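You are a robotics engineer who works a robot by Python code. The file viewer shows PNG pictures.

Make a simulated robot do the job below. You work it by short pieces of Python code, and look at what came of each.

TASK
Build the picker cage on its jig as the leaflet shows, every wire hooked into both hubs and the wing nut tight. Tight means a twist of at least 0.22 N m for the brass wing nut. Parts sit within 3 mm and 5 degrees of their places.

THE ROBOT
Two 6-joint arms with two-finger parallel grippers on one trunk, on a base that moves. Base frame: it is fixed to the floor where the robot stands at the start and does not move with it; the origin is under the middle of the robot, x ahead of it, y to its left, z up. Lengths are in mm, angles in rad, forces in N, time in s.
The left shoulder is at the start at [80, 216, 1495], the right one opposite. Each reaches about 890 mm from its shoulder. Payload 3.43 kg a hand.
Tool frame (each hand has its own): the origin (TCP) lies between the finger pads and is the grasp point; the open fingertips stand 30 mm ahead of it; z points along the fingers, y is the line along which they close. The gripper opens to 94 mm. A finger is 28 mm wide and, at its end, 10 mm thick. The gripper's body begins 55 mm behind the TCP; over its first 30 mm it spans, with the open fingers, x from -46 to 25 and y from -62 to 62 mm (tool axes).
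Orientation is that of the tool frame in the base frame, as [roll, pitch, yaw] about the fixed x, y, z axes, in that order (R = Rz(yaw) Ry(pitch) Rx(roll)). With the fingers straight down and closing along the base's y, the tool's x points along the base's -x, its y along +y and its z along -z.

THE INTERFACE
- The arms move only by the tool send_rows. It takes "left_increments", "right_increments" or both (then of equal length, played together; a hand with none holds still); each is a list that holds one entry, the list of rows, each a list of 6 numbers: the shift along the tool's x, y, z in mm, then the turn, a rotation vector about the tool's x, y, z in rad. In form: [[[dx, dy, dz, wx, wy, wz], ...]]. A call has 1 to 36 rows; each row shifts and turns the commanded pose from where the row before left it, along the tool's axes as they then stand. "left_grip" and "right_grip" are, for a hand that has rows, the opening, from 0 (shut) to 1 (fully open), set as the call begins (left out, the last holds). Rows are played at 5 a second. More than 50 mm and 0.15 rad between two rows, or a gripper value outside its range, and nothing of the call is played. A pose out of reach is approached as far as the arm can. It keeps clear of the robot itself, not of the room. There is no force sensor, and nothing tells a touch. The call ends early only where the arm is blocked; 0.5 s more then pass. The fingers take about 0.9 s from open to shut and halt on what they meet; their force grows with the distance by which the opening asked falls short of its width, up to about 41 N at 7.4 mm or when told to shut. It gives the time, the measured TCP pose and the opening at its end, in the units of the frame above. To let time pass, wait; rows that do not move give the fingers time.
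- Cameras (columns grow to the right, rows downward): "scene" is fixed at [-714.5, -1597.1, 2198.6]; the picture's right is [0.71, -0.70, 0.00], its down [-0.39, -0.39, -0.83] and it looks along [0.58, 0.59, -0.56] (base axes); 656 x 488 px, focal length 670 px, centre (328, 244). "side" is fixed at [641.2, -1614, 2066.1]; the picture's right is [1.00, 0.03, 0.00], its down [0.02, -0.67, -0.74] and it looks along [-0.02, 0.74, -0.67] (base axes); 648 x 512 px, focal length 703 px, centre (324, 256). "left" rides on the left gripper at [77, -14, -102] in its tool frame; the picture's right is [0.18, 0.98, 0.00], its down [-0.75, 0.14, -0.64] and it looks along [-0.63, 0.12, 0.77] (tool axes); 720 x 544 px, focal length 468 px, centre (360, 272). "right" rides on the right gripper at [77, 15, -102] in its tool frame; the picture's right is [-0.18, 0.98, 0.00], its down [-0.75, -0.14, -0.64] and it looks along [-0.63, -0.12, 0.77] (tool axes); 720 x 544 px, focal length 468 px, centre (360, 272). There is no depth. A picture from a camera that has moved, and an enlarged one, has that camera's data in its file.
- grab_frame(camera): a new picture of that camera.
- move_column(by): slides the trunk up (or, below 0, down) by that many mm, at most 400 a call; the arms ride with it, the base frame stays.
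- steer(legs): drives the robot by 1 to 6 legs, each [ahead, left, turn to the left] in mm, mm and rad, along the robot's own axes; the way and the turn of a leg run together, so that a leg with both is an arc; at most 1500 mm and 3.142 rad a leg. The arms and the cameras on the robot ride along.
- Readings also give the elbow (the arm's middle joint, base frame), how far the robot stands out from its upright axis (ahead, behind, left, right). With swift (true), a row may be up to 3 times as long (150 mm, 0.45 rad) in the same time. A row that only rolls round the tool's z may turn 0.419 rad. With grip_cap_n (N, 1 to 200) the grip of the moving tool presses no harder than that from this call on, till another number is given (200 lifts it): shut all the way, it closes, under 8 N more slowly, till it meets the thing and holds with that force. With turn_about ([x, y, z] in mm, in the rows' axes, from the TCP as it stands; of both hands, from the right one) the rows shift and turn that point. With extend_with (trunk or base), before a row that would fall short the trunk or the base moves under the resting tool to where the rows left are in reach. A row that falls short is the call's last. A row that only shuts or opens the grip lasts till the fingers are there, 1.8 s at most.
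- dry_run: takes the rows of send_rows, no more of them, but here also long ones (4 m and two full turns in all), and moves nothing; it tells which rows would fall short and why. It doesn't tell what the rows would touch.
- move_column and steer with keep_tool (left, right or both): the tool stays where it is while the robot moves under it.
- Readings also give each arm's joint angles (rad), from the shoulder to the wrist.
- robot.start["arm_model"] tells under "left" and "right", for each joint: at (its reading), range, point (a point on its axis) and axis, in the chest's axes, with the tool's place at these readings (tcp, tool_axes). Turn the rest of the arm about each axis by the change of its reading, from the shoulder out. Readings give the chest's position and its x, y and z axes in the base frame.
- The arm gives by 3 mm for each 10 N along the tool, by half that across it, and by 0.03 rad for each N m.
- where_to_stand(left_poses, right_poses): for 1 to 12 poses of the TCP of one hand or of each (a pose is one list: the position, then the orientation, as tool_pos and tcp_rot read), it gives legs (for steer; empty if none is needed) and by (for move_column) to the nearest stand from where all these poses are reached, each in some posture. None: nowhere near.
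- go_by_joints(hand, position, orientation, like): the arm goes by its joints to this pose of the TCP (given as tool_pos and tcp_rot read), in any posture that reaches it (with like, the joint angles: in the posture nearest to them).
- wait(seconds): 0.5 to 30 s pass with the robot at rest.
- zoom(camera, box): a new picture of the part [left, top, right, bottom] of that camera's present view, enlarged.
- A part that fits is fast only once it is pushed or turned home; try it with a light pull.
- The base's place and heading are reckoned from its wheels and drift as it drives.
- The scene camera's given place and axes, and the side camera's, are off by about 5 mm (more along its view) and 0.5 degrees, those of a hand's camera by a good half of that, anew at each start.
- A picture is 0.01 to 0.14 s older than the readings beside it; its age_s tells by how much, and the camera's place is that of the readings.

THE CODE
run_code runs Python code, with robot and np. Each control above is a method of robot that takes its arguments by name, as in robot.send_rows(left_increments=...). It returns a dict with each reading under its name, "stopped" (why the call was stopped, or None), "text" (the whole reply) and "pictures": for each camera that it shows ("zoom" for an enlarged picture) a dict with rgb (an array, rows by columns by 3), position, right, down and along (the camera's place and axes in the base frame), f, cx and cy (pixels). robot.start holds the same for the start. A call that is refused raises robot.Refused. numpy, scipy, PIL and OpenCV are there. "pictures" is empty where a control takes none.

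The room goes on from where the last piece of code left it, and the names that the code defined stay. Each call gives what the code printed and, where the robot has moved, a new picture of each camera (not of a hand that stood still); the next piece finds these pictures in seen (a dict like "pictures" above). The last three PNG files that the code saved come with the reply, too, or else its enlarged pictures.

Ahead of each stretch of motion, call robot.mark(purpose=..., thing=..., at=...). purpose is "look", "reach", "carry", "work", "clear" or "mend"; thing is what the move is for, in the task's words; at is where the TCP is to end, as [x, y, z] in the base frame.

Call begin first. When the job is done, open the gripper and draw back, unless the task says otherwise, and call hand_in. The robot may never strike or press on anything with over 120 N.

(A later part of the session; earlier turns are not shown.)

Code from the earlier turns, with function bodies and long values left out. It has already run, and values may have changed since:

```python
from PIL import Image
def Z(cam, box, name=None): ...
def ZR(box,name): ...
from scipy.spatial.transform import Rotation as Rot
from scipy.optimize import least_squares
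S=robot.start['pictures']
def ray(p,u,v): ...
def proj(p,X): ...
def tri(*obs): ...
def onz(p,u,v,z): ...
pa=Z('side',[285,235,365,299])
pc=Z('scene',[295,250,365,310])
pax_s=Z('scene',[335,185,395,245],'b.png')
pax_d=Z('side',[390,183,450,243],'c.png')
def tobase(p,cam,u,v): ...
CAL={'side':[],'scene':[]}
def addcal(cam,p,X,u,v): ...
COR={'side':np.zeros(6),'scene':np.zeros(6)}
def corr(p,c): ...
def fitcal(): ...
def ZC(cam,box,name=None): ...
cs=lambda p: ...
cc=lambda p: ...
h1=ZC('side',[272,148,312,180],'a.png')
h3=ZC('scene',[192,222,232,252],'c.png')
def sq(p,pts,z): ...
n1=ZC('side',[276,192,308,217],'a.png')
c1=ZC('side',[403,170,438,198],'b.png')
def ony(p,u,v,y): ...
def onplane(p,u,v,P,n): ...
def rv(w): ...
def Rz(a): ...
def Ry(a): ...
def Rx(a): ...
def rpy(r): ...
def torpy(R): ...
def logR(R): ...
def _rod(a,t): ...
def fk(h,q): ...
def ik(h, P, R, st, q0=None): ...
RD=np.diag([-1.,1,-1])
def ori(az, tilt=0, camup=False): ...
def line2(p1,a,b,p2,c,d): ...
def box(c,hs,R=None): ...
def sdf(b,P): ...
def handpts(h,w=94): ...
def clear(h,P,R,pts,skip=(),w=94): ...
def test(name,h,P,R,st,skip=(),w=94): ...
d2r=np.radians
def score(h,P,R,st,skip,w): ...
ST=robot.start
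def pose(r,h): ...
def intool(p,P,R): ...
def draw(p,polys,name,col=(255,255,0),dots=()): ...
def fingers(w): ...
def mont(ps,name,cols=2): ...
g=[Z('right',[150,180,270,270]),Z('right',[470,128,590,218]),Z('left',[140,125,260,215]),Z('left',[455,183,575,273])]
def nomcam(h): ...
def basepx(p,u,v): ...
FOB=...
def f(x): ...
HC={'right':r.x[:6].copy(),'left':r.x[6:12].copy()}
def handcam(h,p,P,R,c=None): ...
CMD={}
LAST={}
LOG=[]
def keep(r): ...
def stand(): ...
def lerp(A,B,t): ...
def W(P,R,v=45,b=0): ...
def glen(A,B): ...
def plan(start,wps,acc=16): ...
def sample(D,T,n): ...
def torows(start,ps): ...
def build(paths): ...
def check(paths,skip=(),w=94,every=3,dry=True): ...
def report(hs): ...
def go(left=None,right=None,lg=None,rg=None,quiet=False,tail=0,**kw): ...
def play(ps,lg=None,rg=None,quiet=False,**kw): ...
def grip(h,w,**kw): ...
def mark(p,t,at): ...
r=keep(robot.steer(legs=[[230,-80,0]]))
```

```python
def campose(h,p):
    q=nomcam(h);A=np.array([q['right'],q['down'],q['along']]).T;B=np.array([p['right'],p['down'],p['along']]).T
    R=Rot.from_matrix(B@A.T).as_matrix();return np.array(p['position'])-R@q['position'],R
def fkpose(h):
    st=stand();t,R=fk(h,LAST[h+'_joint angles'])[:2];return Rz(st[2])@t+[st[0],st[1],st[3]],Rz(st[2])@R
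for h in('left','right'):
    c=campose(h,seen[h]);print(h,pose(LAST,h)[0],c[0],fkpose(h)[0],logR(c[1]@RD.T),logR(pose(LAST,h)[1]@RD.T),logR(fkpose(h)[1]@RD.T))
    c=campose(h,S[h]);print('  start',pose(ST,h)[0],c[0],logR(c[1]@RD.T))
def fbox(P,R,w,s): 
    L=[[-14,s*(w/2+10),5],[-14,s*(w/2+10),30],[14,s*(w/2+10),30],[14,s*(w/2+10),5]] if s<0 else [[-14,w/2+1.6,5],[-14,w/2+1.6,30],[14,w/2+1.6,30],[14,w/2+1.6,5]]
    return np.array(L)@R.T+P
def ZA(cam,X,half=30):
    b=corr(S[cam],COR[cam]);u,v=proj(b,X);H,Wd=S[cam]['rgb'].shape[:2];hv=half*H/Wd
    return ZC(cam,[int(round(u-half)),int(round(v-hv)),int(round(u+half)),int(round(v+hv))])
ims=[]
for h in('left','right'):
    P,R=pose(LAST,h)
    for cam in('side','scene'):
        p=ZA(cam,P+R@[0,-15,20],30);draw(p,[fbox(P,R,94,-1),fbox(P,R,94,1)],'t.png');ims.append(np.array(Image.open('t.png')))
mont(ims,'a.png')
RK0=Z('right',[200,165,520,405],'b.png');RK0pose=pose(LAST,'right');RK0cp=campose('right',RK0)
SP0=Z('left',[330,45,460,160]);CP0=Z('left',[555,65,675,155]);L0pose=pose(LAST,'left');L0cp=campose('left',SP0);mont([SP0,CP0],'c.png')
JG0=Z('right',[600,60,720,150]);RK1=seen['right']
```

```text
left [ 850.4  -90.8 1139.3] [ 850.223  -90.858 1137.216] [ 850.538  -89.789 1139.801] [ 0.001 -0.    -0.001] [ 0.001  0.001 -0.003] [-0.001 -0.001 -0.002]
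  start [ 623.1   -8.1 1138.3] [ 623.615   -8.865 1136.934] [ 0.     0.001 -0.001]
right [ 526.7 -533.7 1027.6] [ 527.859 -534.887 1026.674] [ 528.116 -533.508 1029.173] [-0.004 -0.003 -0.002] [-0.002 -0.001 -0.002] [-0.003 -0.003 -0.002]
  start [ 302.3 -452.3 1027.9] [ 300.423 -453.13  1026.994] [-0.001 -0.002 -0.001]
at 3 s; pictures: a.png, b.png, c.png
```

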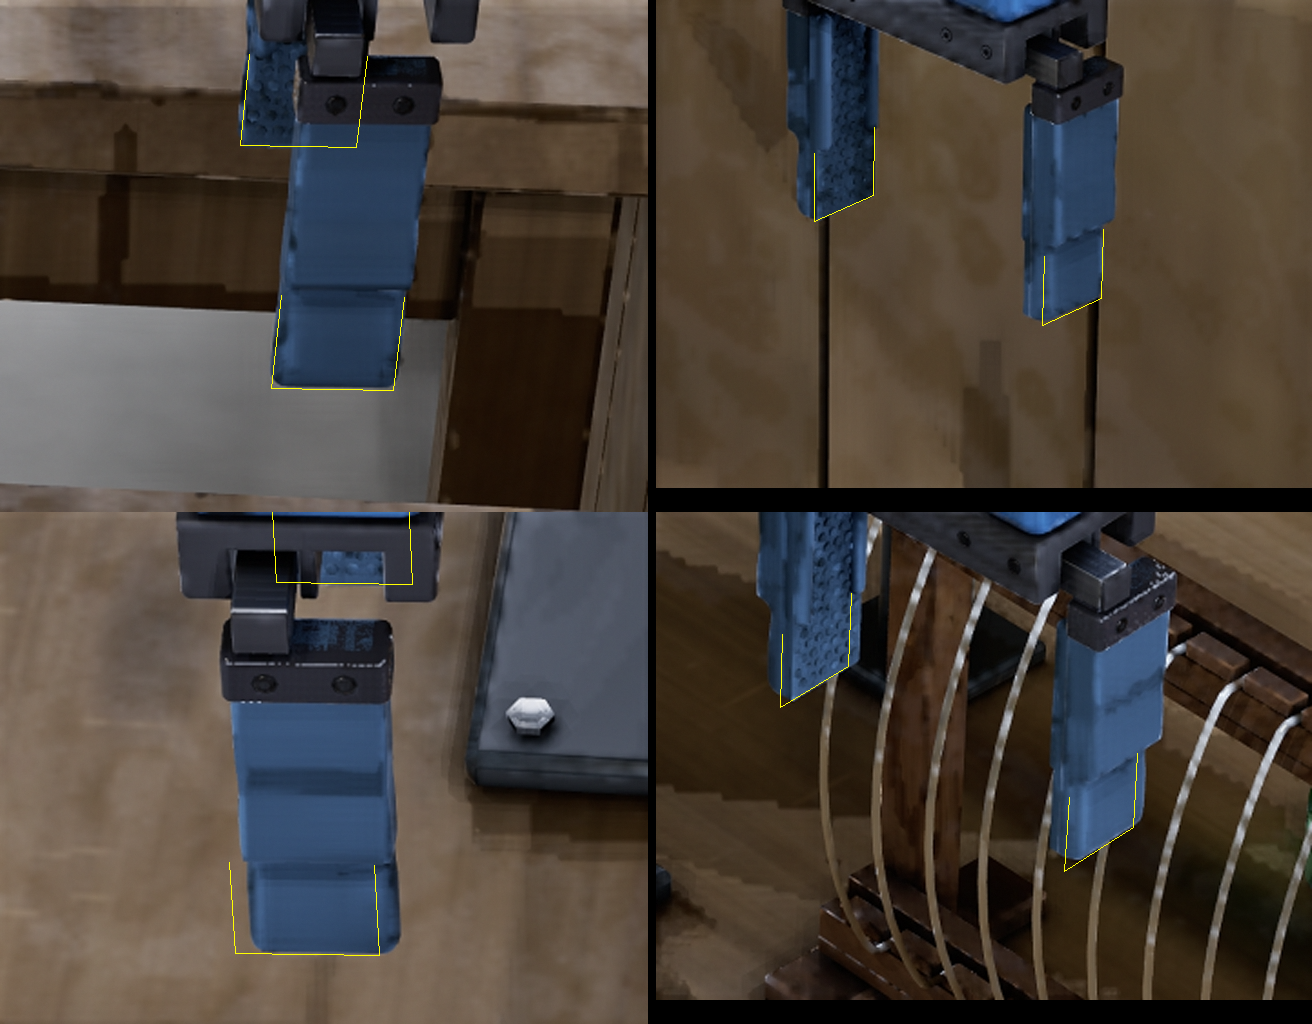

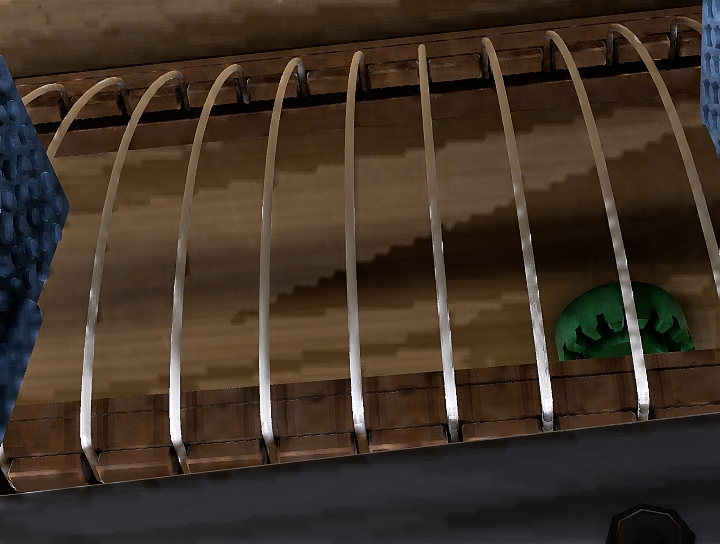

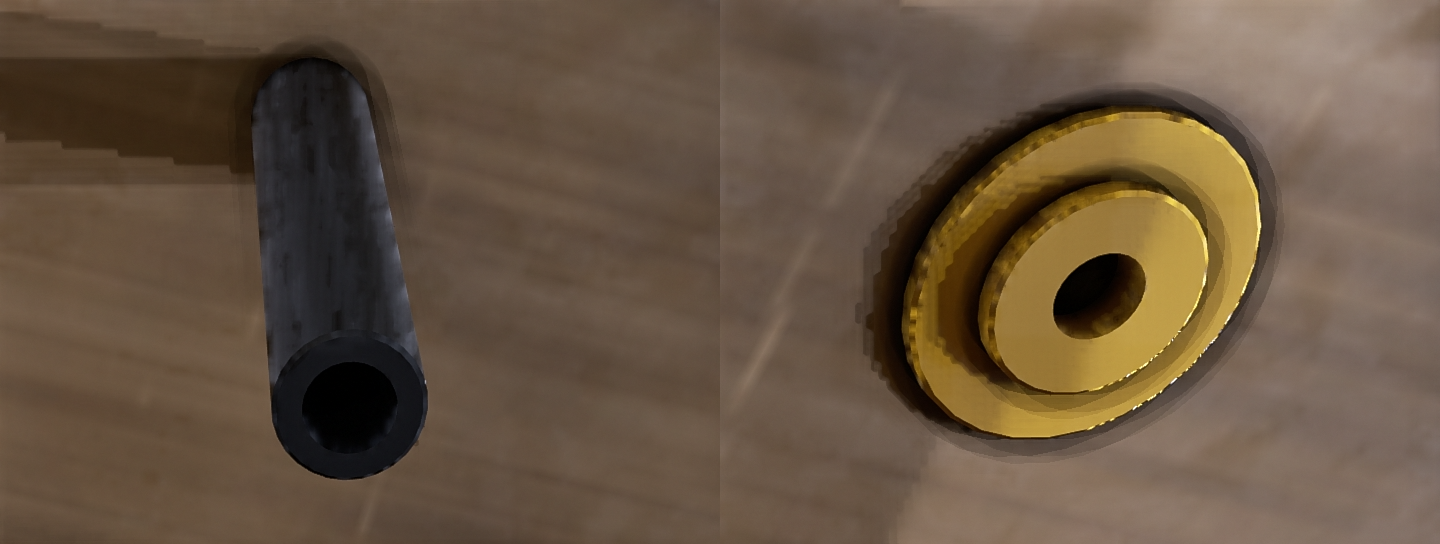

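```python
OB=[];LM={};RD_OBS=[]
def npx(p,cam,u,v):
    if cam in('left','right'): return basepx(p,u,v)
    return np.array(tobase(p,cam,u,v))
def ob(name,cam,p,u,v,sig=1.5,cp=None):
    # sig in pixels of the picture given
    f0=468.03 if cam in('left','right') else S[cam]['f']
    OB.append(dict(k='lm',n=name,cam=cam,uv=npx(p,cam,u,v),s=max(sig*f0/p['f'],0.12),cp=(cp or campose(cam,p)) if cam in('left','right') else None,i=len(POSEN)))
    if cam in('left','right'): OB[-1]['i']=pid(OB[-1]['cp'])
POSEN=[]
def pid(cp):
    for i,c in enumerate(POSEN):
        if np.allclose(c[0],cp[0],atol=.01):return i
    POSEN.append(cp);return len(POSEN)-1
def obt(cam,h,cp,Xt,uv,s=0.25,old=False): OB.append(dict(k='tool',cam=cam,h=h,cp=cp,X=np.array(Xt,float),uv=np.array(uv),s=s,old=old,i=pid(cp)))
for h in('left','right'):
    RD_OBS+=[(h,campose(h,S[h]),pose(ST,h)[0]),(h,campose(h,seen[h]),pose(LAST,h)[0])]
cR0,cL0=campose('right',S['right']),campose('left',S['left'])
for (X,uv),(h,cp,Xt) in zip(CAL['side'],[('right',cR0,[0,-56.5,29.7]),('left',cL0,[0,-56.5,29.7]),('right',cR0,[-14,48.6,30])]): obt('side',h,cp,Xt,uv,old=True)
for (X,uv),(h,cp,Xt) in zip(CAL['scene'],[('right',cR0,[0,-56.5,29.7]),('right',cR0,[0,48.6,30]),('left',cL0,[0,-56.5,29.7]),('left',cL0,[0,48.6,30])]): obt('scene',h,cp,Xt,uv,old=True)
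for h,cam,d in(('left','side',(1.5,-1)),('left','scene',(2,-1)),('right','side',(17,-1)),('right','scene',(7,-7))):
    P,R=pose(LAST,h);b=corr(S[cam],COR[cam])
    for Xt in([0,-56.5,29.7],[0,48.6,30]):
        if (h,cam)==('right','side') and Xt[1]>0: continue
        obt(cam,h,campose(h,seen[h]),Xt,proj(b,P+R@Xt)+np.array(d)/10.8)
def lm(n,X): LM[n]=np.array(X,float)
lm('jig',[603,-237,818]);ob('jig','side',pa,288,184);ob('jig','scene',pc,254,170)
lm('b1',[550,-284,765]);ob('b1','side',pa,125,396);ob('b1','scene',pc,243,369);ob('b1','right',JG0,*(((np.array([688.5,126.5])-[360,272])*JG0['f']/468.03)+[JG0['cx'],JG0['cy']]),sig=5)
lm('b2',[650,-290,765]);ob('b2','side',pa,424,411);ob('b2','scene',pc,417,275)
lm('b3',[555,-184,765]);ob('b3','side',pa,156,193);ob('b3','scene',pc,92,261)
lm('axtop',[820,-270,1051]);ob('axtop','side',pax_d,247,116);ob('axtop','scene',pax_s,389,75)
lm('sptop',[910,-55,901]);ob('sptop','side',pax_d,442,87);ob('sptop','scene',pax_s,166,125);ob('sptop','left',SP0,349.5,407)
lm('cap',[906,193,761]);ob('cap','side',c1,325,215,3);ob('cap','left',CP0,1099.5-720,296)
lm('hubA',[497,276,776]);ob('hubA','side',h1,326,199,3);ob('hubA','scene',h3,285,216,3)
TO={'left':np.zeros(3),'right':np.zeros(3)}
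def BA(verbose=True,pn=0.35):
    names=list(LM);nl=len(names);npz=len(POSEN)
    def un(x): return dict(side=x[0:6],scene=x[6:12],right=x[12:18],left=x[18:24]),dict(right=x[24:27],left=x[27:30]),x[30:33],{n:x[33+3*i:36+3*i] for i,n in enumerate(names)},x[33+3*nl:].reshape(-1,3)
    def f(x,parts=False):
        C,T,dr,L,pe=un(x);cam={k:corr(S[k] if k in('side','scene') else nomcam(k),C[k]) for k in C};r=[]
        for o in OB:
            if o['k']=='tool':
                X=o['cp'][0]+pe[o['i']]+o['cp'][1]@(T[o['h']]+o['X'])
                if o['old']: X=X+[dr[0]-dr[2]*(X[1]+80),dr[1]+dr[2]*(X[0]-230),0]
            else:
                X=L[o['n']]
                if o['cp'] is not None: X=o['cp'][1].T@(X-o['cp'][0]-pe[o['i']])-T[o['cam']]
            r.append((proj(cam[o['cam']],X)-o['uv'])/o['s'])
        if parts: return r
        for h in FOB:
            r+=[(proj(cam[h],[sx*13.97,sy*48.63,29.95])-uv)/0.5 for sx,sy,uv in FOB[h]]+[C[h][:3]/1.7,C[h][3:]/0.003,T[h]/1.5]
        for k in('side','scene'): r+=[C[k][:3]/6,C[k][3:]/0.006]
        r+=[(cp[0]+cp[1]@T[h]-P)/0.9 for h,cp,P in RD_OBS]+[dr/[2,2,.003],pe.ravel()/pn]
        return np.concatenate(r)
    x0=np.r_[COR['side'],COR['scene'],HC['right'],HC['left'],TO['right'],TO['left'],0,0,0,np.concatenate([LM[n] for n in names]),np.zeros(3*npz)]
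    sc_=np.r_[np.tile([1,1,1,.002,.002,.002],4),np.ones(8),.002,np.ones(3*nl+3*npz)]
    r=least_squares(f,x0,x_scale=sc_,loss='soft_l1',f_scale=2);C,T,dr,L,pe=un(r.x)
    for k in C: (COR if k in COR else HC)[k]=C[k].copy()
    for h in T: TO[h]=T[h].copy()
    for n in L: LM[n]=L[n].copy()
    if verbose:
        print('cost',round(r.cost,1),'drift',dr,'TO',TO,'HC',HC,'pe',np.abs(pe).max())
        for n in LM: print(n,np.round(LM[n],2),end='; ')
        print('\nbig',[(o.get('n',o.get('h')),o['cam'],np.round(e,1).tolist()) for o,e in zip(OB,f(r.x,True)) if np.abs(e).max()>2])
BA()
```

```text
cost 377.8 drift [-0.867 -2.487  0.002] TO {'left': array([ 0.06 ,  0.005, -1.299]), 'right': array([-0.24 ,  1.147, -0.911])} HC {'right': array([-2.724, -9.384, -3.222, -0.053,  0.036, -0.028]), 'left': array([0.623, 0.035, 1.426, 0.001, 0.001, 0.001])} pe 0.1956902979631496
jig [ 602.84 -237.73  816.56]; b1 [ 550.76 -288.99  766.32]; b2 [ 649.21 -291.18  764.74]; b3 [ 556.09 -185.02  763.52]; axtop [ 819.6  -270.75 1050.6 ]; sptop [911.19 -54.57 899.31]; cap [908.24 194.87 756.85]; hubA [498.28 275.27 773.48]; 
big [('b1', 'scene', [5.0, -0.5]), ('b1', 'right', [1.8, -134.2])]
at 3 s; pictures: none, as the robot has not moved
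```

```python
for o in OB:
    if o.get('n')=='b1' and o['cam']=='right': o['n']='b2'
HC['right']=np.array([1.22,0.309,0.827,-0.002,0.001,-0.001])
BA()
Image.fromarray(JG0['rgb']).save('a.png');print(JG0['f'],JG0['cx'],JG0['cy'])
```

```text
cost 12.2 drift [-0.921 -1.239  0.001] TO {'left': array([ 0.284,  0.302, -1.578]), 'right': array([-0.501,  0.953, -0.678])} HC {'right': array([ 1.029,  0.67 ,  0.81 ,  0.001,  0.002, -0.   ]), 'left': array([ 0.283, -0.139,  1.234,  0.   ,  0.003,  0.001])} pe 0.11052298462240297
jig [ 601.73 -235.95  816.54]; b1 [ 548.81 -283.37  763.65]; b2 [ 648.07 -289.1   764.39]; b3 [ 554.71 -182.92  763.72]; axtop [ 819.29 -270.22 1050.25]; sptop [909.95 -54.03 900.01]; cap [905.85 193.57 760.42]; hubA [496.28 277.84 775.55]; 
big []
2808.2 -1440.0 1274.0
at 3 s; pictures: a.png
```

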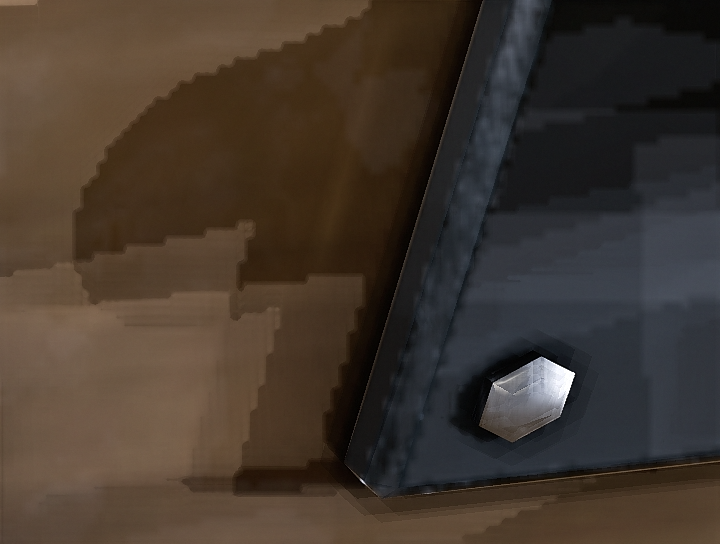

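```python
def truepose(h,p=None):
    p=p or robot.grab_frame(camera=h)['pictures'][h];P,R=campose(h,p);return P+R@TO[h],R
for h in('left','right'): CMD[h]=truepose(h,seen[h])
yaw0=d2r(-3.33);TZ=749.8
J=LM['jig'].copy()
Rax=ori(yaw0,d2r(18));Gax=np.array([LM['axtop'][0],LM['axtop'][1],1014.])
RA=ori(d2r(-24.5),d2r(48));fA=np.array([np.cos(d2r(-24.5)),np.sin(d2r(-24.5)),0])
GA=np.r_[LM['hubA'][:2],0]-12*fA+[0,0,TZ+3+30*np.cos(d2r(48))+14*np.sin(d2r(48))];print(GA)
pR=[W([590,-470,1075],ori(d2r(-3),d2r(14)),45,60),W(Gax-75*Rax[:,2],Rax)]
pL=[W([680,20,1125],ori(d2r(-12),d2r(25)),48,100),W([480,260,960],ori(d2r(-22),d2r(44)),48,80),W(GA-70*RA[:,2]+[0,0,10],RA)]
check({'right':pR,'left':pL},skip=('axle','cage'),every=2)
```

```text
[485.36  282.821 783.278]
rows 18
  right 0 [ 532. -530. 1030.] [ 0.81 -0.05  0.    2.07  0.01 -2.   -0.8 ] [('wires', 84), ('rack', 106)]
  right 2 [ 550. -512. 1044.] [ 0.76 -0.07  0.    2.13  0.06 -1.99 -0.71] [('wires', 78), ('rack', 96)]
  right 4 [ 583. -478. 1065.] [ 0.65 -0.08  0.    2.2   0.12 -1.96 -0.55] [('wires', 80), ('rack', 88)]
  right 6 [ 621. -440. 1076.] [ 0.49 -0.07  0.    2.22  0.11 -1.92 -0.39] [('wires', 83), ('rack', 85)]
  right 8 [ 660. -401. 1079.] [ 0.33 -0.02  0.    2.17  0.08 -1.89 -0.24] [('rack', 80), ('wires', 84)]
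  right 10 [ 700. -363. 1080.] [ 0.19  0.05  0.    2.1   0.04 -1.87 -0.12] [('rack', 82), ('wires', 90)]
  right 12 [ 739. -325. 1082.] [ 0.07  0.13  0.    2.    0.   -1.84 -0.01] [('axle0', 50), ('rack', 90)]
  right 14 [ 774. -291. 1084.] [-0.02  0.21  0.    1.89 -0.02 -1.8   0.07] [('axle0', 25), ('leaf', 107)]
  right 16 [ 792. -273. 1085.] [-0.07  0.26  0.    1.83 -0.04 -1.78  0.11] [('axle0', 37), ('leaf', 93)]
  right 17 [ 796. -269. 1085.] [-0.07  0.27  0.    1.81 -0.04 -1.77  0.12] [('axle0', 42), ('leaf', 90)]
right worst (25, 'axle0', 14) margin 0.01 err 0.0 dq 0.09
  left 0 [ 842.  -85. 1138.] [-0.39  0.73  0.    1.26 -0.01 -1.97  0.38] [('leaf', 102), ('axle0', 134)]
  left 2 [ 790.  -51. 1134.] [-0.38  0.48  0.    1.67 -0.04 -2.01  0.29] [('leaf', 84), ('axle0', 164)]
  left 4 [ 716.   -0. 1124.] [-0.34  0.16  0.    2.1  -0.05 -1.93  0.15] [('leaf', 90), ('prop', 162)]
  left 6 [ 651.   57. 1098.] [-0.21 -0.17  0.    2.34  0.01 -1.69 -0.01] [('leaf', 115), ('prop', 157)]
  left 8 [ 598.  119. 1057.] [ 0.09 -0.46  0.    2.38  0.2  -1.39 -0.35] [('leaf', 141), ('prop', 154)]
  left 10 [ 546.  180. 1015.] [ 0.63 -0.59  0.    2.29  0.54 -1.32 -0.98] [('leaf', 165), ('prop', 175)]
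  left 12 [497. 239. 968.] [ 1.2  -0.53  0.    2.08  0.74 -1.55 -1.58] [('leaf', 185), ('table', 186)]
  left 14 [460. 281. 902.] [ 1.49 -0.38  0.    1.74  0.75 -1.65 -1.94] [('table', 120), ('leaf', 186)]
  left 16 [441. 301. 848.] [ 1.59 -0.25  0.    1.45  0.73 -1.63 -2.14] [('table', 67), ('leaf', 179)]
  left 17 [438. 304. 840.] [ 1.61 -0.23  0.    1.4   0.73 -1.62 -2.17] [('table', 59), ('leaf', 178)]
left worst (59, 'table', 17) margin 0.00 err 0.0 dq 0.35
left hand would fall short: row 10, 11, 12, 13, 14, 15, 16, 17, 18 (row 10: the arm would meet the robot's body; short by 6.0 mm and 0.0 rad; another posture of the arm reaches the last pose; with extend_with the robot looks for a place from which the rows are in reach)
at 3 s; pictures: scene, side
```

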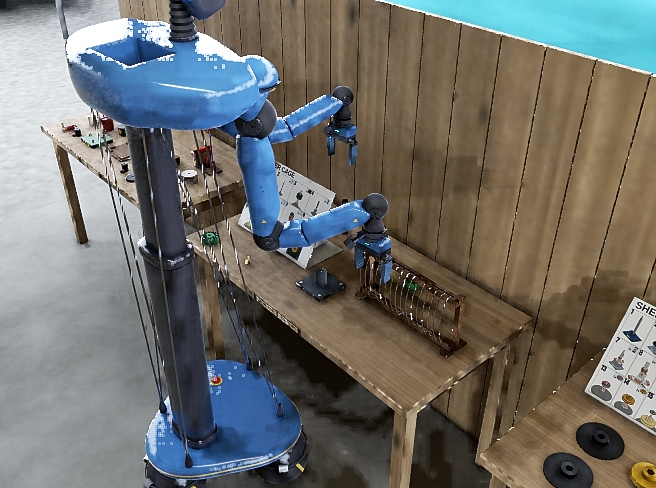

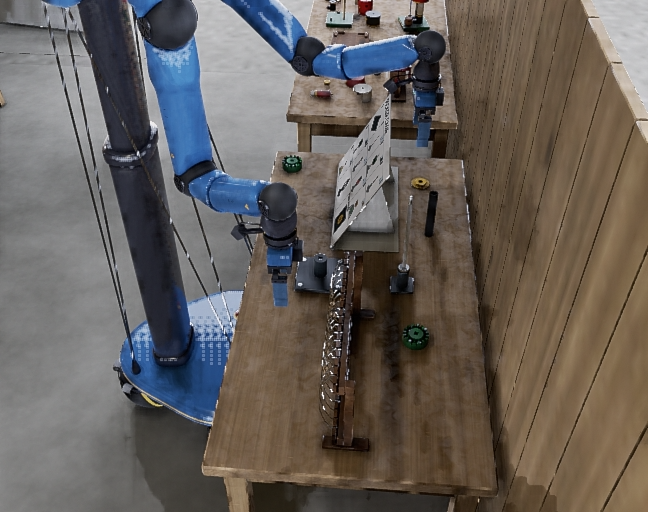

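```python
azA=d2r(-47);RA=ori(azA,d2r(48));fA=np.array([np.cos(azA),np.sin(azA),0])
GA=np.r_[LM['hubA'][:2],0]-12*fA+[0,0,TZ+3+30*np.cos(d2r(48))+14*np.sin(d2r(48))];print(GA)
pL=[W([720,120,1120],ori(d2r(-22),d2r(24)),48,120),W([520,330,930],ori(d2r(-43),d2r(44)),48,90),W(GA-45*RA[:,2]+[0,0,25],RA)]
pR=[W([590,-460,1075],ori(d2r(-3),d2r(14)),45,60),W(Gax-85*Rax[:,2]+[-30,-12,0],Rax,45,30),W(Gax-70*Rax[:,2],Rax)]
check({'right':pR,'left':pL},skip=('axle','cage'),every=3,w={'left':94,'right':50})
st=stand()
test('grasp','left',GA,RA,st)
for z in(1105,1000,860): test('jig','left',np.r_[J[:2],z]-12*fA,ori(azA-d2r(1),d2r(48)),st,('cage',),64)
```

```text
[488.096 286.621 783.278]
rows 17
  right 0 [ 532. -530. 1030.] [ 0.81 -0.05  0.    2.07  0.01 -2.   -0.8 ] [('wires', 85), ('rack', 108)]
  right 3 [ 566. -489. 1056.] [ 0.69 -0.09  0.    2.18  0.1  -1.98 -0.62] [('wires', 78), ('rack', 92)]
  right 6 [ 623. -426. 1078.] [ 0.45 -0.08  0.    2.24  0.1  -1.92 -0.35] [('wires', 85), ('rack', 88)]
  right 9 [ 683. -363. 1086.] [ 0.2   0.02  0.    2.15  0.04 -1.89 -0.12] [('rack', 87), ('wires', 92)]
  right 12 [ 744. -300. 1093.] [-0.    0.15  0.    2.01 -0.02 -1.85  0.05] [('axle0', 48), ('rack', 108)]
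  right 15 [ 793. -271. 1083.] [-0.07  0.26  0.    1.82 -0.04 -1.77  0.11] [('axle0', 18), ('leaf', 110)]
  right 16 [ 798. -269. 1081.] [-0.07  0.27  0.    1.8  -0.04 -1.76  0.12] [('axle0', 19), ('leaf', 108)]
right worst (18, 'axle0', 15) margin 0.01 err 0.0 dq 0.09
  left 0 [ 844.  -81. 1138.] [-0.38  0.73  0.    1.25 -0.   -1.96  0.36] [('leaf', 103), ('axle0', 137)]
  left 3 [ 783.   17. 1129.] [-0.24  0.38  0.    1.82  0.01 -1.99  0.05] [('leaf', 78), ('prop', 166)]
  left 6 [ 704.  132. 1097.] [ 0.1   0.    0.    2.17  0.22 -1.79 -0.41] [('leaf', 71), ('prop', 135)]
  left 9 [ 621.  224. 1026.] [ 0.61 -0.23  0.    2.11  0.55 -1.63 -1.07] [('leaf', 99), ('prop', 111)]
  left 12 [537. 305. 942.] [ 1.12 -0.18  0.    1.75  0.72 -1.75 -1.77] [('leaf', 134), ('table', 160)]
  left 15 [471. 313. 848.] [ 1.37 -0.08  0.    1.29  0.66 -1.73 -2.25] [('table', 67), ('leaf', 142)]
  left 16 [465. 311. 838.] [ 1.39 -0.07  0.    1.24  0.65 -1.72 -2.29] [('table', 57), ('leaf', 141)]
left worst (57, 'table', 16) margin 0.01 err 0.0 dq 0.24
left hand would fall short: row 11, 12, 13, 14, 15, 16, 17 (row 11: the arm would meet the robot's body; short by 8.0 mm and 0.017 rad; another posture of the arm reaches the last pose; with extend_with the robot looks for a place from which the rows are in reach)
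grasp [ 1.29 -0.01  0.    0.97  0.69 -1.5  -2.36] err 0.0 mg 0.51 elbow [ 317.  168. 1133.] [('table', 2), ('leaf', 95), ('prop', 210)]
jig [-0.93 -0.07  0.    2.12 -0.08 -1.21  0.09] err 0.0 mg 0.45 elbow [ 313.  127. 1131.] [('axle', 30), ('leaf', 169), ('rack', 175)]
jig [-0.93 -0.13  0.    1.83 -0.09 -0.87  0.12] err 0.0 mg 0.73 elbow [ 302.  143. 1131.] [('axle', 22), ('rack', 121), ('wires', 126)]
jig [-0.93 -0.05  0.    1.3  -0.17 -0.42  0.22] err 0.0 mg 0.93 elbow [ 319.  119. 1132.] [('jig', 13), ('axle', 15), ('leaf', 79)]
at 3 s; pictures: scene, side
```

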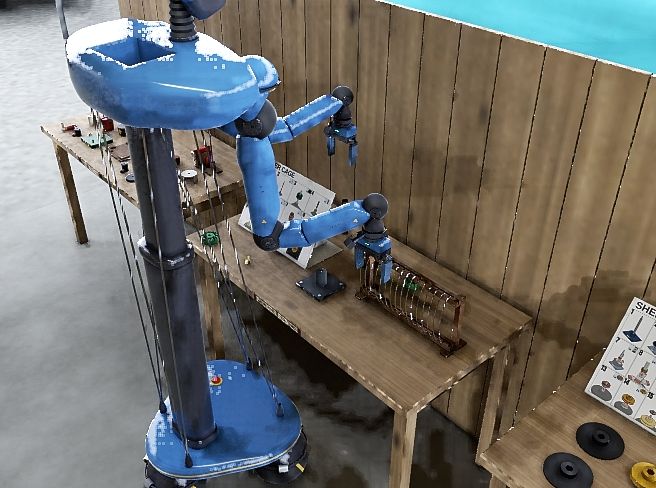

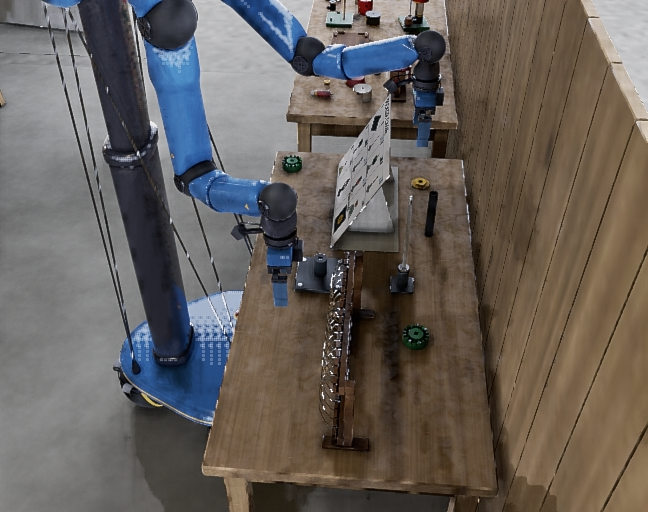

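```python
def wfk(h,q,st=None):
    st=st or stand();t,R=fk(h,np.array(q,float))[:2];return Rz(st[2])@t+[st[0],st[1],st[3]],Rz(st[2])@R
def probe(h,qs,n=12):
    q0=np.array(LAST[h+'_joint angles']);Q=[]
    for q in qs:
        Q+=[q0+(np.array(q)-q0)*t for t in np.linspace(0,1,n+1)[1:]];q0=np.array(q,float)
    r=robot.dry_run(**{h+'_increments':[torows(CMD[h],[wfk(h,q) for q in Q])]});t=r['text']
    import re
    m=re.search(r'\(row (\d+)',t);print(qs[-1],'->',np.round(Q[int(m.group(1))-1],2) if m else 'ok',t[t.find('(row'):][:90] if m else t[:100])
for q1 in(0,0.4,0.8,1.1,1.4):
    probe('left',[[q1,0.4,0,1.4,0,-1.2,0],[q1,-0.8,0,1.8,0,-1.0,0]],16)
probe('left',[[1.29,0.4,0,1.0,0.69,-1.5,-2.36],[1.29,-0.01,0,0.97,0.69,-1.5,-2.36]],16)
```

```text
[0, -0.8, 0, 1.8, 0, -1.0, 0] -> ok every row is in reach
[0.4, -0.8, 0, 1.8, 0, -1.0, 0] -> [ 0.4  -0.43  0.    1.68  0.   -1.06  0.  ] (row 27: the arm would meet the robot's body; short by 18.0 mm and 0.017 rad; no clear pos
[0.8, -0.8, 0, 1.8, 0, -1.0, 0] -> [ 0.8  -0.28  0.    1.62  0.   -1.09  0.  ] (row 25: the arm would meet the robot's body; short by 21.0 mm and 0.017 rad; no clear pos
[1.1, -0.8, 0, 1.8, 0, -1.0, 0] -> [ 1.1  -0.28  0.    1.62  0.   -1.09  0.  ] (row 25: the arm would meet the robot's body; short by 29.0 mm and 0.035 rad; no clear pos
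[1.4, -0.8, 0, 1.8, 0, -1.0, 0] -> [ 1.4  -0.28  0.    1.62  0.   -1.09  0.  ] (row 25: the arm would meet the robot's body; short by 18.0 mm and 0.017 rad; another post
[1.29, -0.01, 0, 0.97, 0.69, -1.5, -2.36] -> ok every row is in reach
at 3 s; pictures: scene, side
```

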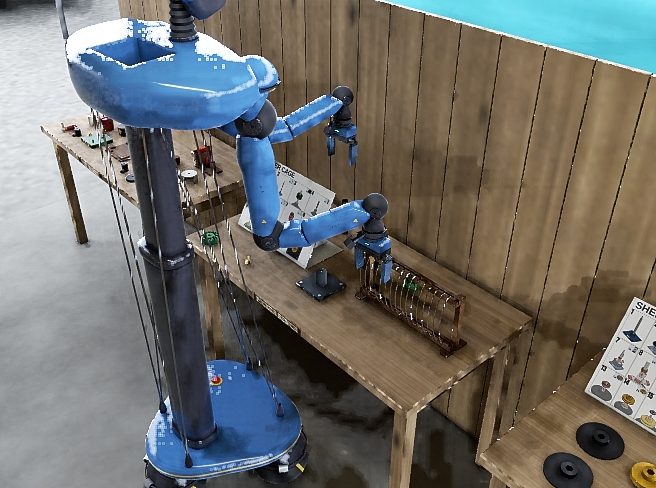

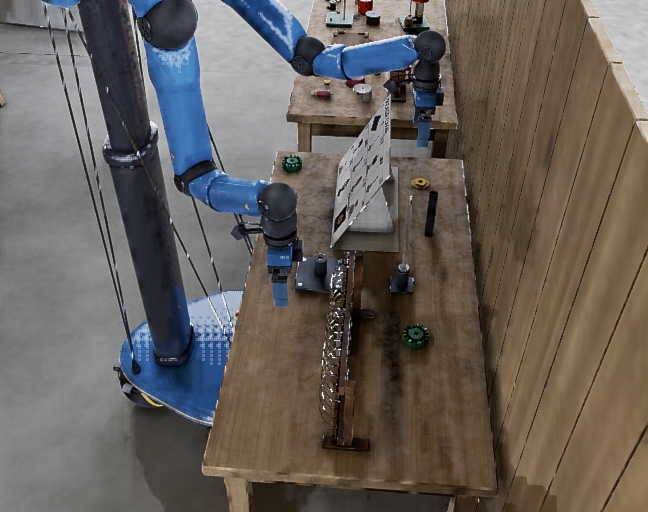

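```python
pL=[W([735,190,1120],ori(d2r(-30),d2r(22)),48,120),W([555,340,930],ori(d2r(-47),d2r(42)),48,90),W(GA-45*RA[:,2]+[0,0,25],RA)]
pR=[W([590,-460,1075],ori(d2r(-3),d2r(14)),45,60),W(Gax-90*Rax[:,2]+[-30,-12,0],Rax,45,30),W(Gax-75*Rax[:,2],Rax)]
check({'right':pR,'left':pL},skip=('axle','cage'),every=3,w={'left':94,'right':50})
```

```text
rows 18
  right 0 [ 532. -530. 1030.] [ 0.81 -0.05  0.    2.07  0.01 -2.   -0.8 ] [('wires', 85), ('rack', 108)]
  right 3 [ 562. -493. 1053.] [ 0.71 -0.08  0.    2.17  0.09 -1.98 -0.64] [('wires', 78), ('rack', 93)]
  right 6 [ 615. -434. 1078.] [ 0.48 -0.09  0.    2.24  0.11 -1.93 -0.38] [('wires', 86), ('rack', 88)]
  right 9 [ 671. -375. 1087.] [ 0.24 -0.    0.    2.18  0.05 -1.91 -0.16] [('rack', 88), ('wires', 92)]
  right 12 [ 728. -315. 1095.] [ 0.04  0.12  0.    2.06 -0.   -1.88  0.01] [('axle0', 65), ('rack', 101)]
  right 15 [ 781. -274. 1091.] [-0.06  0.24  0.    1.88 -0.04 -1.81  0.11] [('axle0', 21), ('leaf', 115)]
  right 17 [ 796. -269. 1085.] [-0.07  0.27  0.    1.81 -0.04 -1.77  0.12] [('axle0', 20), ('leaf', 110)]
right worst (20, 'axle0', 16) margin 0.01 err 0.0 dq 0.09
  left 0 [ 846.  -80. 1138.] [-0.38  0.73  0.    1.24 -0.   -1.96  0.36] [('leaf', 104), ('axle0', 138)]
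  left 3 [ 803.   25. 1131.] [-0.21  0.45  0.    1.72  0.03 -2.01  0.01] [('leaf', 82), ('prop', 168)]
  left 6 [ 744.  152. 1113.] [ 0.13  0.19  0.    2.03  0.21 -1.93 -0.48] [('leaf', 67), ('prop', 149)]
  left 9 [ 665.  248. 1047.] [ 0.56 -0.04  0.    2.02  0.49 -1.76 -1.05] [('leaf', 70), ('prop', 106)]
  left 12 [580. 314. 956.] [ 0.98 -0.09  0.    1.72  0.68 -1.74 -1.67] [('leaf', 107), ('prop', 143)]
  left 15 [489. 319. 863.] [ 1.3  -0.08  0.    1.35  0.67 -1.74 -2.17] [('table', 81), ('leaf', 135)]
  left 17 [465. 311. 838.] [ 1.39 -0.07  0.    1.24  0.65 -1.72 -2.29] [('table', 57), ('leaf', 141)]
left worst (57, 'table', 17) margin -0.00 err 0.0 dq 0.21
every row is in reach
at 3 s; pictures: scene, side
```

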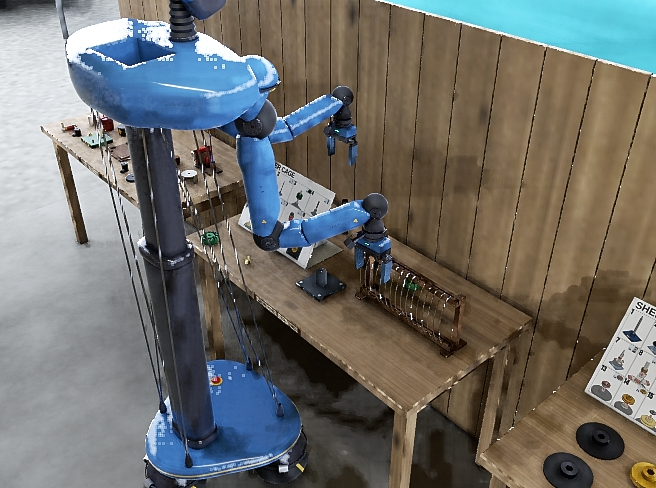

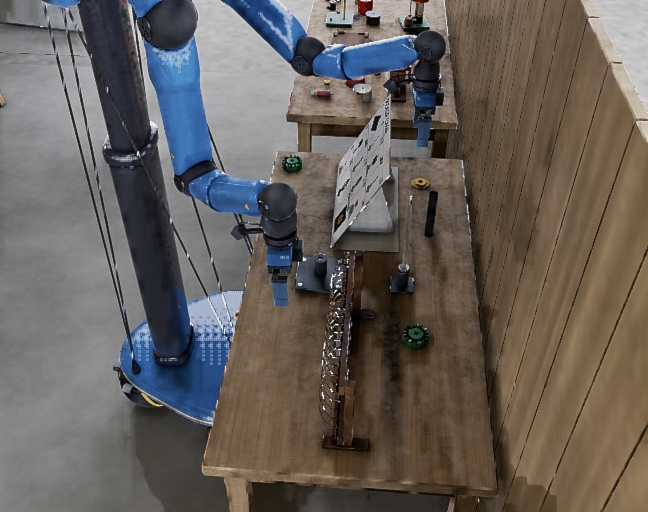

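```python
pL[0]=W([737,190,1118],ori(d2r(-30),d2r(25)),48,120)
mark('reach','axle',Gax)
r=go(left=pL,right=pR,rg=50)
def state(*hs):
    out={}
    for h in hs:
        p=robot.grab_frame(camera=h)['pictures'][h];cp=campose(h,p);RD_OBS.append((h,cp,pose(LAST,h)[0]))
        P=cp[0]+cp[1]@TO[h];out[h]=(P,cp[1]);print(h,'true',np.round(P,2),'true-cmd',np.round(P-CMD[h][0],2),np.round(logR(cp[1]@CMD[h][1].T),4))
    return out
TP=state('left','right')
```

```text
left cmd [465.3 311.1 838.4] meas-cmd [ 1.1 -0.1 -1.1] fk-cmd [ 2.1  0.2 -0.9] rot [-0.003 -0.002  0.003] w 94.1 q [1.388, -0.063, 0.0, 1.241, 0.653, -1.724, -2.288] cz 1493.8 t 7.0
right cmd [ 796.2 -268.9 1085.3] meas-cmd [0.3 0.8 0.2] fk-cmd [0.8 0.8 0.3] rot [-0.     0.002 -0.002] w 49.9 q [-0.079, 0.271, 0.0, 1.82, -0.045, -1.78, 0.124] cz 1493.8 t 7.0
left true [467.61 312.28 838.02] true-cmd [ 2.33  1.2  -0.37] [-0.002 -0.002  0.004]
right true [ 796.74 -267.7  1085.89] true-cmd [0.59 1.18 0.56] [-0.     0.002 -0.004]
at 7 s; pictures: scene, right, left, side
```

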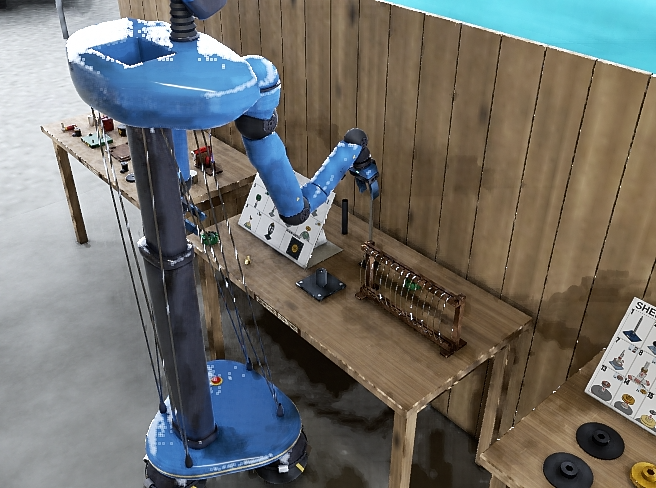

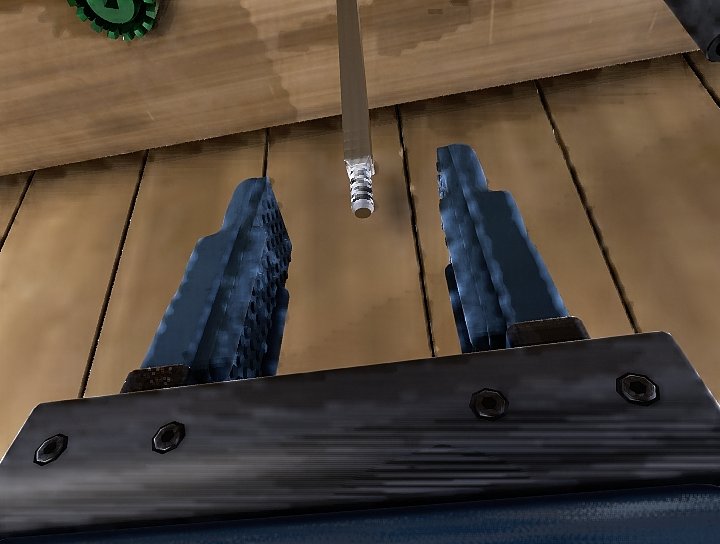

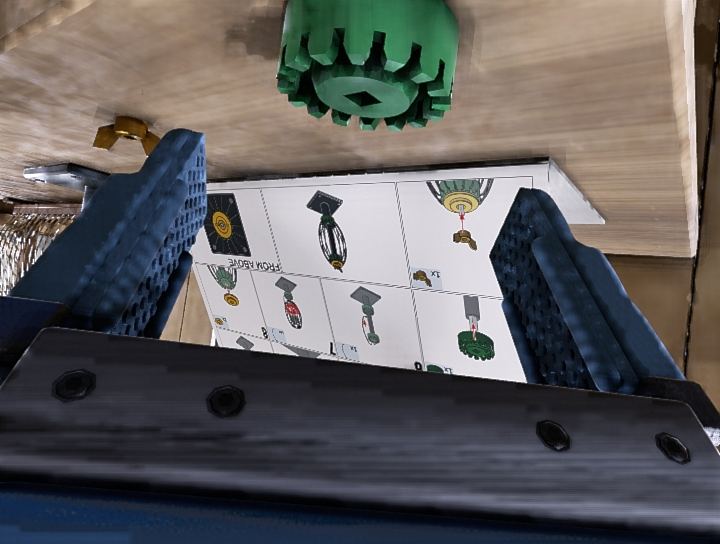

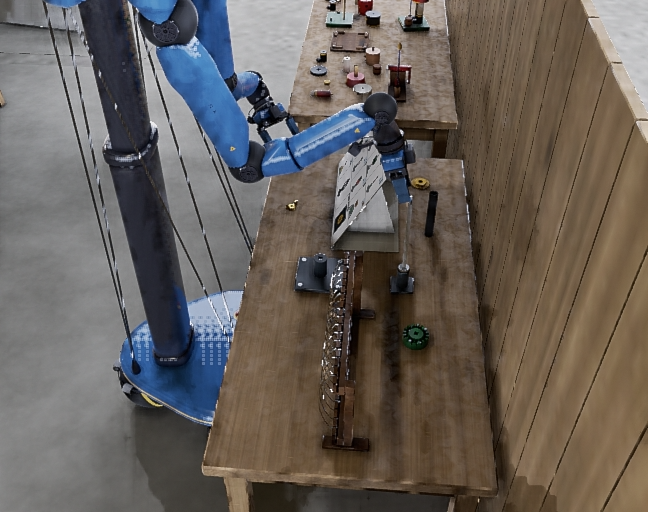

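```python
AX1=Z('right',[300,135,420,226]);HB1=Z('right',[50,0,170,90]);mont([AX1,HB1],'a.png')
HA1=Z('left',[265,0,470,155],'b.png');NU1=Z('left',[70,95,190,185])
mont([Z('scene',[245,168,305,213]),Z('scene',[245,195,305,240]),NU1,Z('left',[400,170,520,260])],'c.png')
```

```text
at 7 s; pictures: a.png, b.png, c.png
```

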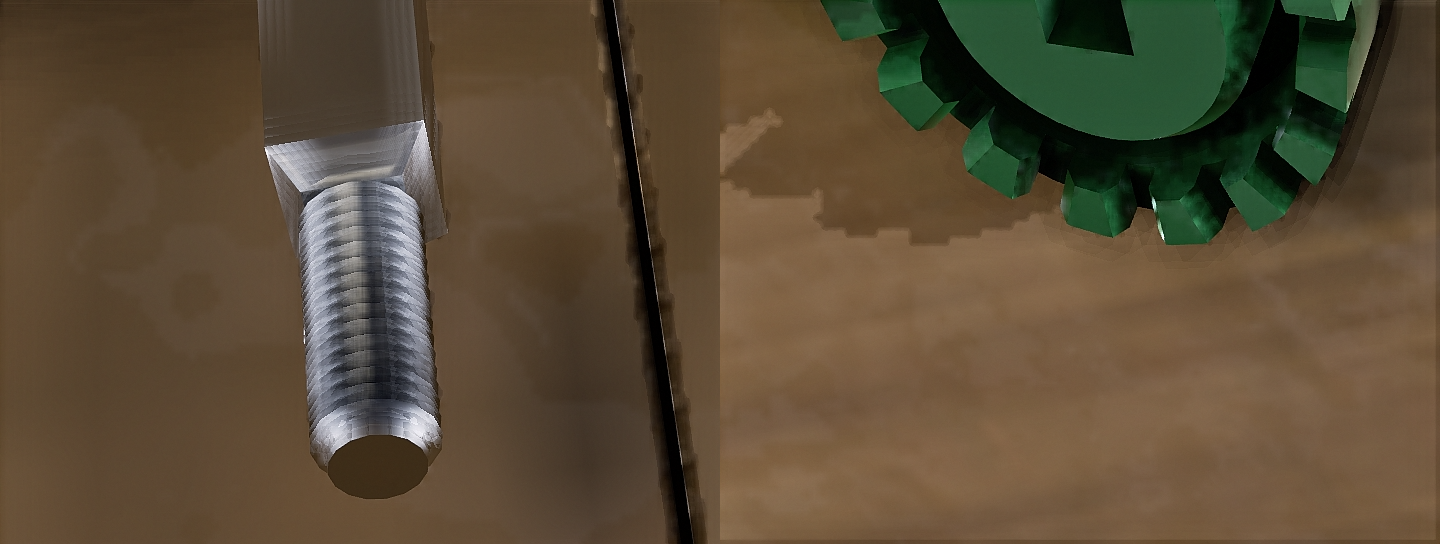

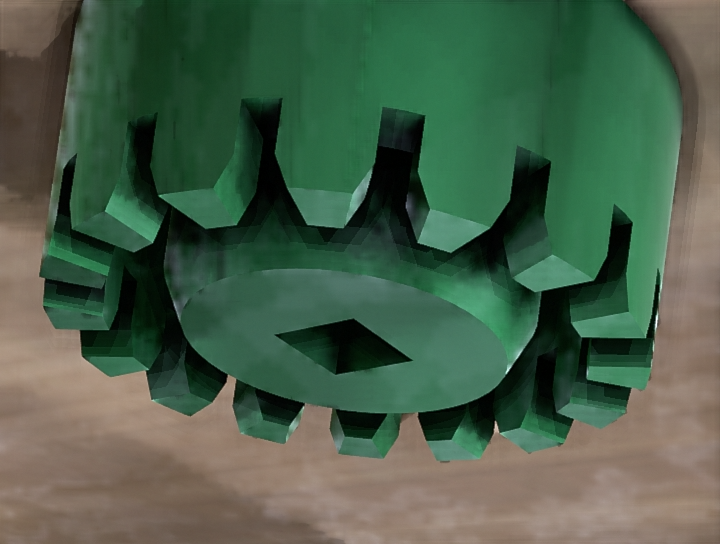

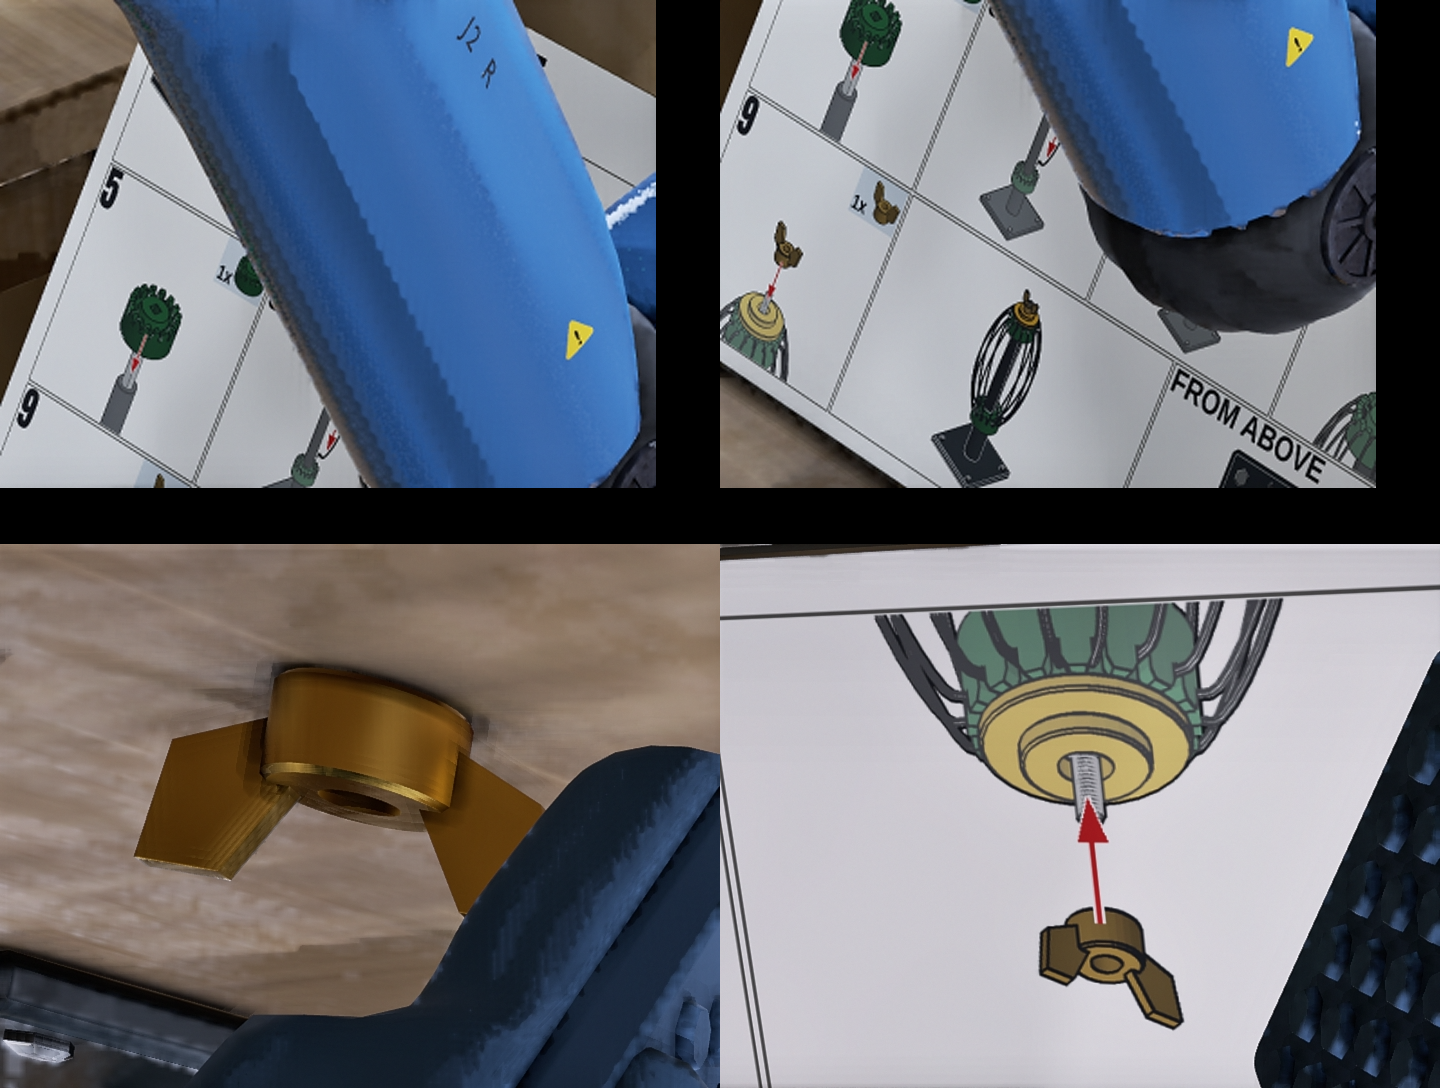

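```python
ob('axtop','right',AX1,378,467);ob('hubA','left',HA1,344.7,346.7)
lm('nut',[507,53,762]);ob('nut','side',n1,317,280,3);ob('nut','left',NU1,361,802-544,3)
BA()
def HCAM(h,p):
    P,R=campose(h,p);return handcam(h,p,P+R@TO[h],R)
def FC(cam,p):
    q=corr(S[cam],COR[cam]);q.update(rgb=p['rgb'],f=p['f'],cx=p['cx'],cy=p['cy']);return q
p=HCAM('left',HA1);c=LM['hubA']
print(sq(p,[(353,319),(413,360),(337,374),(275,335)],c[2]))
def oncyl(p,u,v,c,r,far=False):
    o,d=ray(p,u,v);o2=o[:2]-c[:2];a=d[:2]@d[:2];b=o2@d[:2];D=b*b-a*(o2@o2-r*r);t=(-b+(1 if far else -1)*np.sqrt(max(D,0)))/a;X=o+t*d
    return round(np.degrees(np.arctan2(X[1]-c[1],X[0]-c[0])),2),round(X[2]-c[2],2)
for uv in[(128,122),(157,113),(241,98),(283,98),(383,107),(425,116),(517,146),(551,163),(614,204),(632,226),(373,170),(418,178),(347,226),(419,243)]: print(uv,oncyl(p,*uv,c,32))
for uv in[(181,310),(507,368),(300,269),(390,412),(191,415),(384,459),(292,191),(358,190),(214,226),(447,461),(110,330),(43,310)]:
    X=onz(p,*uv,c[2]);print(uv,np.linalg.norm(X[:2]-c[:2]))
p=HCAM('right',AX1);a=LM['axtop']
for z in(1024,1026,1028): print(z,onz(p,264,146,z)-a,onz(p,424,120,z)-a,onz(p,448,232,z)-a)
```

```text
cost 15.0 drift [-0.808 -0.9    0.001] TO {'left': array([ 0.298, -0.124, -1.639]), 'right': array([-0.105,  0.703, -0.506])} HC {'right': array([ 1.082,  0.644,  0.843,  0.   ,  0.002, -0.   ]), 'left': array([ 0.344, -0.157,  1.274, -0.   ,  0.003,  0.001])} pe 0.17507408912128053
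jig [ 601.75 -235.98  816.48]; b1 [ 548.78 -283.38  763.55]; b2 [ 648.07 -289.13  764.24]; b3 [ 554.73 -182.93  763.67]; axtop [ 819.63 -270.14 1050.33]; sptop [910.12 -54.37 900.21]; cap [906.08 193.19 760.71]; hubA [496.52 277.96 775.75]; nut [506.82  55.5  762.48]; 
big []
(array([496.778, 277.765, 775.754]), np.float64(-0.9345425466200995), np.float64(10.505069349859358))
(128, 122) (np.float64(-177.62), np.float64(-8.19))
(157, 113) (np.float64(175.56), np.float64(-8.09))
(241, 98) (np.float64(159.57), np.float64(-8.21))
(283, 98) (np.float64(152.51), np.float64(-8.11))
(383, 107) (np.float64(136.62), np.float64(-8.13))
(425, 116) (np.float64(129.9), np.float64(-8.1))
(517, 146) (np.float64(113.94), np.float64(-8.1))
(551, 163) (np.float64(107.08), np.float64(-8.03))
(614, 204) (np.float64(90.98), np.float64(-8.19))
(632, 226) (np.float64(84.2), np.float64(-7.9))
(373, 170) (np.float64(136.81), np.float64(-2.44))
(418, 178) (np.float64(129.65), np.float64(-2.53))
(347, 226) (np.float64(139.61), np.float64(2.83))
(419, 243) (np.float64(128.08), np.float64(3.11))
(181, 310) 17.5911168509961
(507, 368) 17.44524192152684
(300, 269) 17.128813047513418
(390, 412) 17.570750020526994
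(191, 415) 32.39553573481744
(384, 459) 33.035879227863965
(292, 191) 31.58169561592475
(358, 190) 32.91600631683151
(214, 226) 25.989082703752185
(447, 461) 32.99981594498441
(110, 330) 26.067287019275174
(43, 310) 32.6340717452843
1024 [ -1.9    -5.38  -26.326] [ -1.115   5.048 -26.326] [  9.184   4.413 -26.326]
1026 [ -3.776  -4.943 -24.326] [ -3.003   5.329 -24.326] [  7.142   4.703 -24.326]
1028 [ -5.652  -4.507 -22.326] [ -4.89    5.61  -22.326] [  5.101   4.993 -22.326]
at 7 s; pictures: none, as the robot has not moved
```

```python
TP=state('left','right')
for h in TP: CMD[h]=TP[h]
Gax=np.array([819.5,-270.0,1014.]);Rax=ori(d2r(-3.5),d2r(18))
azA=d2r(-46.6);RA=ori(azA,d2r(48));fA=np.array([np.cos(azA),np.sin(azA),0])
GA=np.r_[LM['hubA'][:2],0]-12*fA+[0,0,TZ+3.5+30*np.cos(d2r(48))+14*np.sin(d2r(48))]
mark('reach','axle and lower hub',Gax)
go(left=[W(GA,RA,16)],right=[W(Gax,Rax,20)],lg=82,rg=26)
TP=state('left','right')
```

```text
left true [467.27 312.03 838.05] true-cmd [ 1.98  0.95 -0.34] [-0.002 -0.002  0.004]
right true [ 796.4  -267.93 1085.61] true-cmd [0.25 0.95 0.28] [-0.     0.002 -0.004]
left cmd [488.3 286.7 783.8] meas-cmd [-2.6  0.1 -0.2] fk-cmd [-1.3 -0.7 -0.4] rot [ 0.002  0.002 -0.007] w 81.9 q [1.297, -0.014, 0.0, 0.984, 0.688, -1.508, -2.354] cz 1493.8 t 8.5
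right cmd [ 819.5 -270.  1014. ] meas-cmd [-1.3 -0.9 -0.1] fk-cmd [ 0.4 -0.6  0.7] rot [-0.     0.002  0.001] w 26.0 q [-0.07, 0.276, 0.0, 1.581, -0.042, -1.546, 0.124] cz 1493.8 t 8.5
left true [486.02 286.43 783.71] true-cmd [-2.25 -0.25 -0.07] [ 0.003  0.002 -0.006]
right true [ 818.56 -270.82 1013.52] true-cmd [-0.94 -0.82 -0.48] [-0.001  0.001 -0.001]
at 8 s; pictures: scene, right, left, side
```

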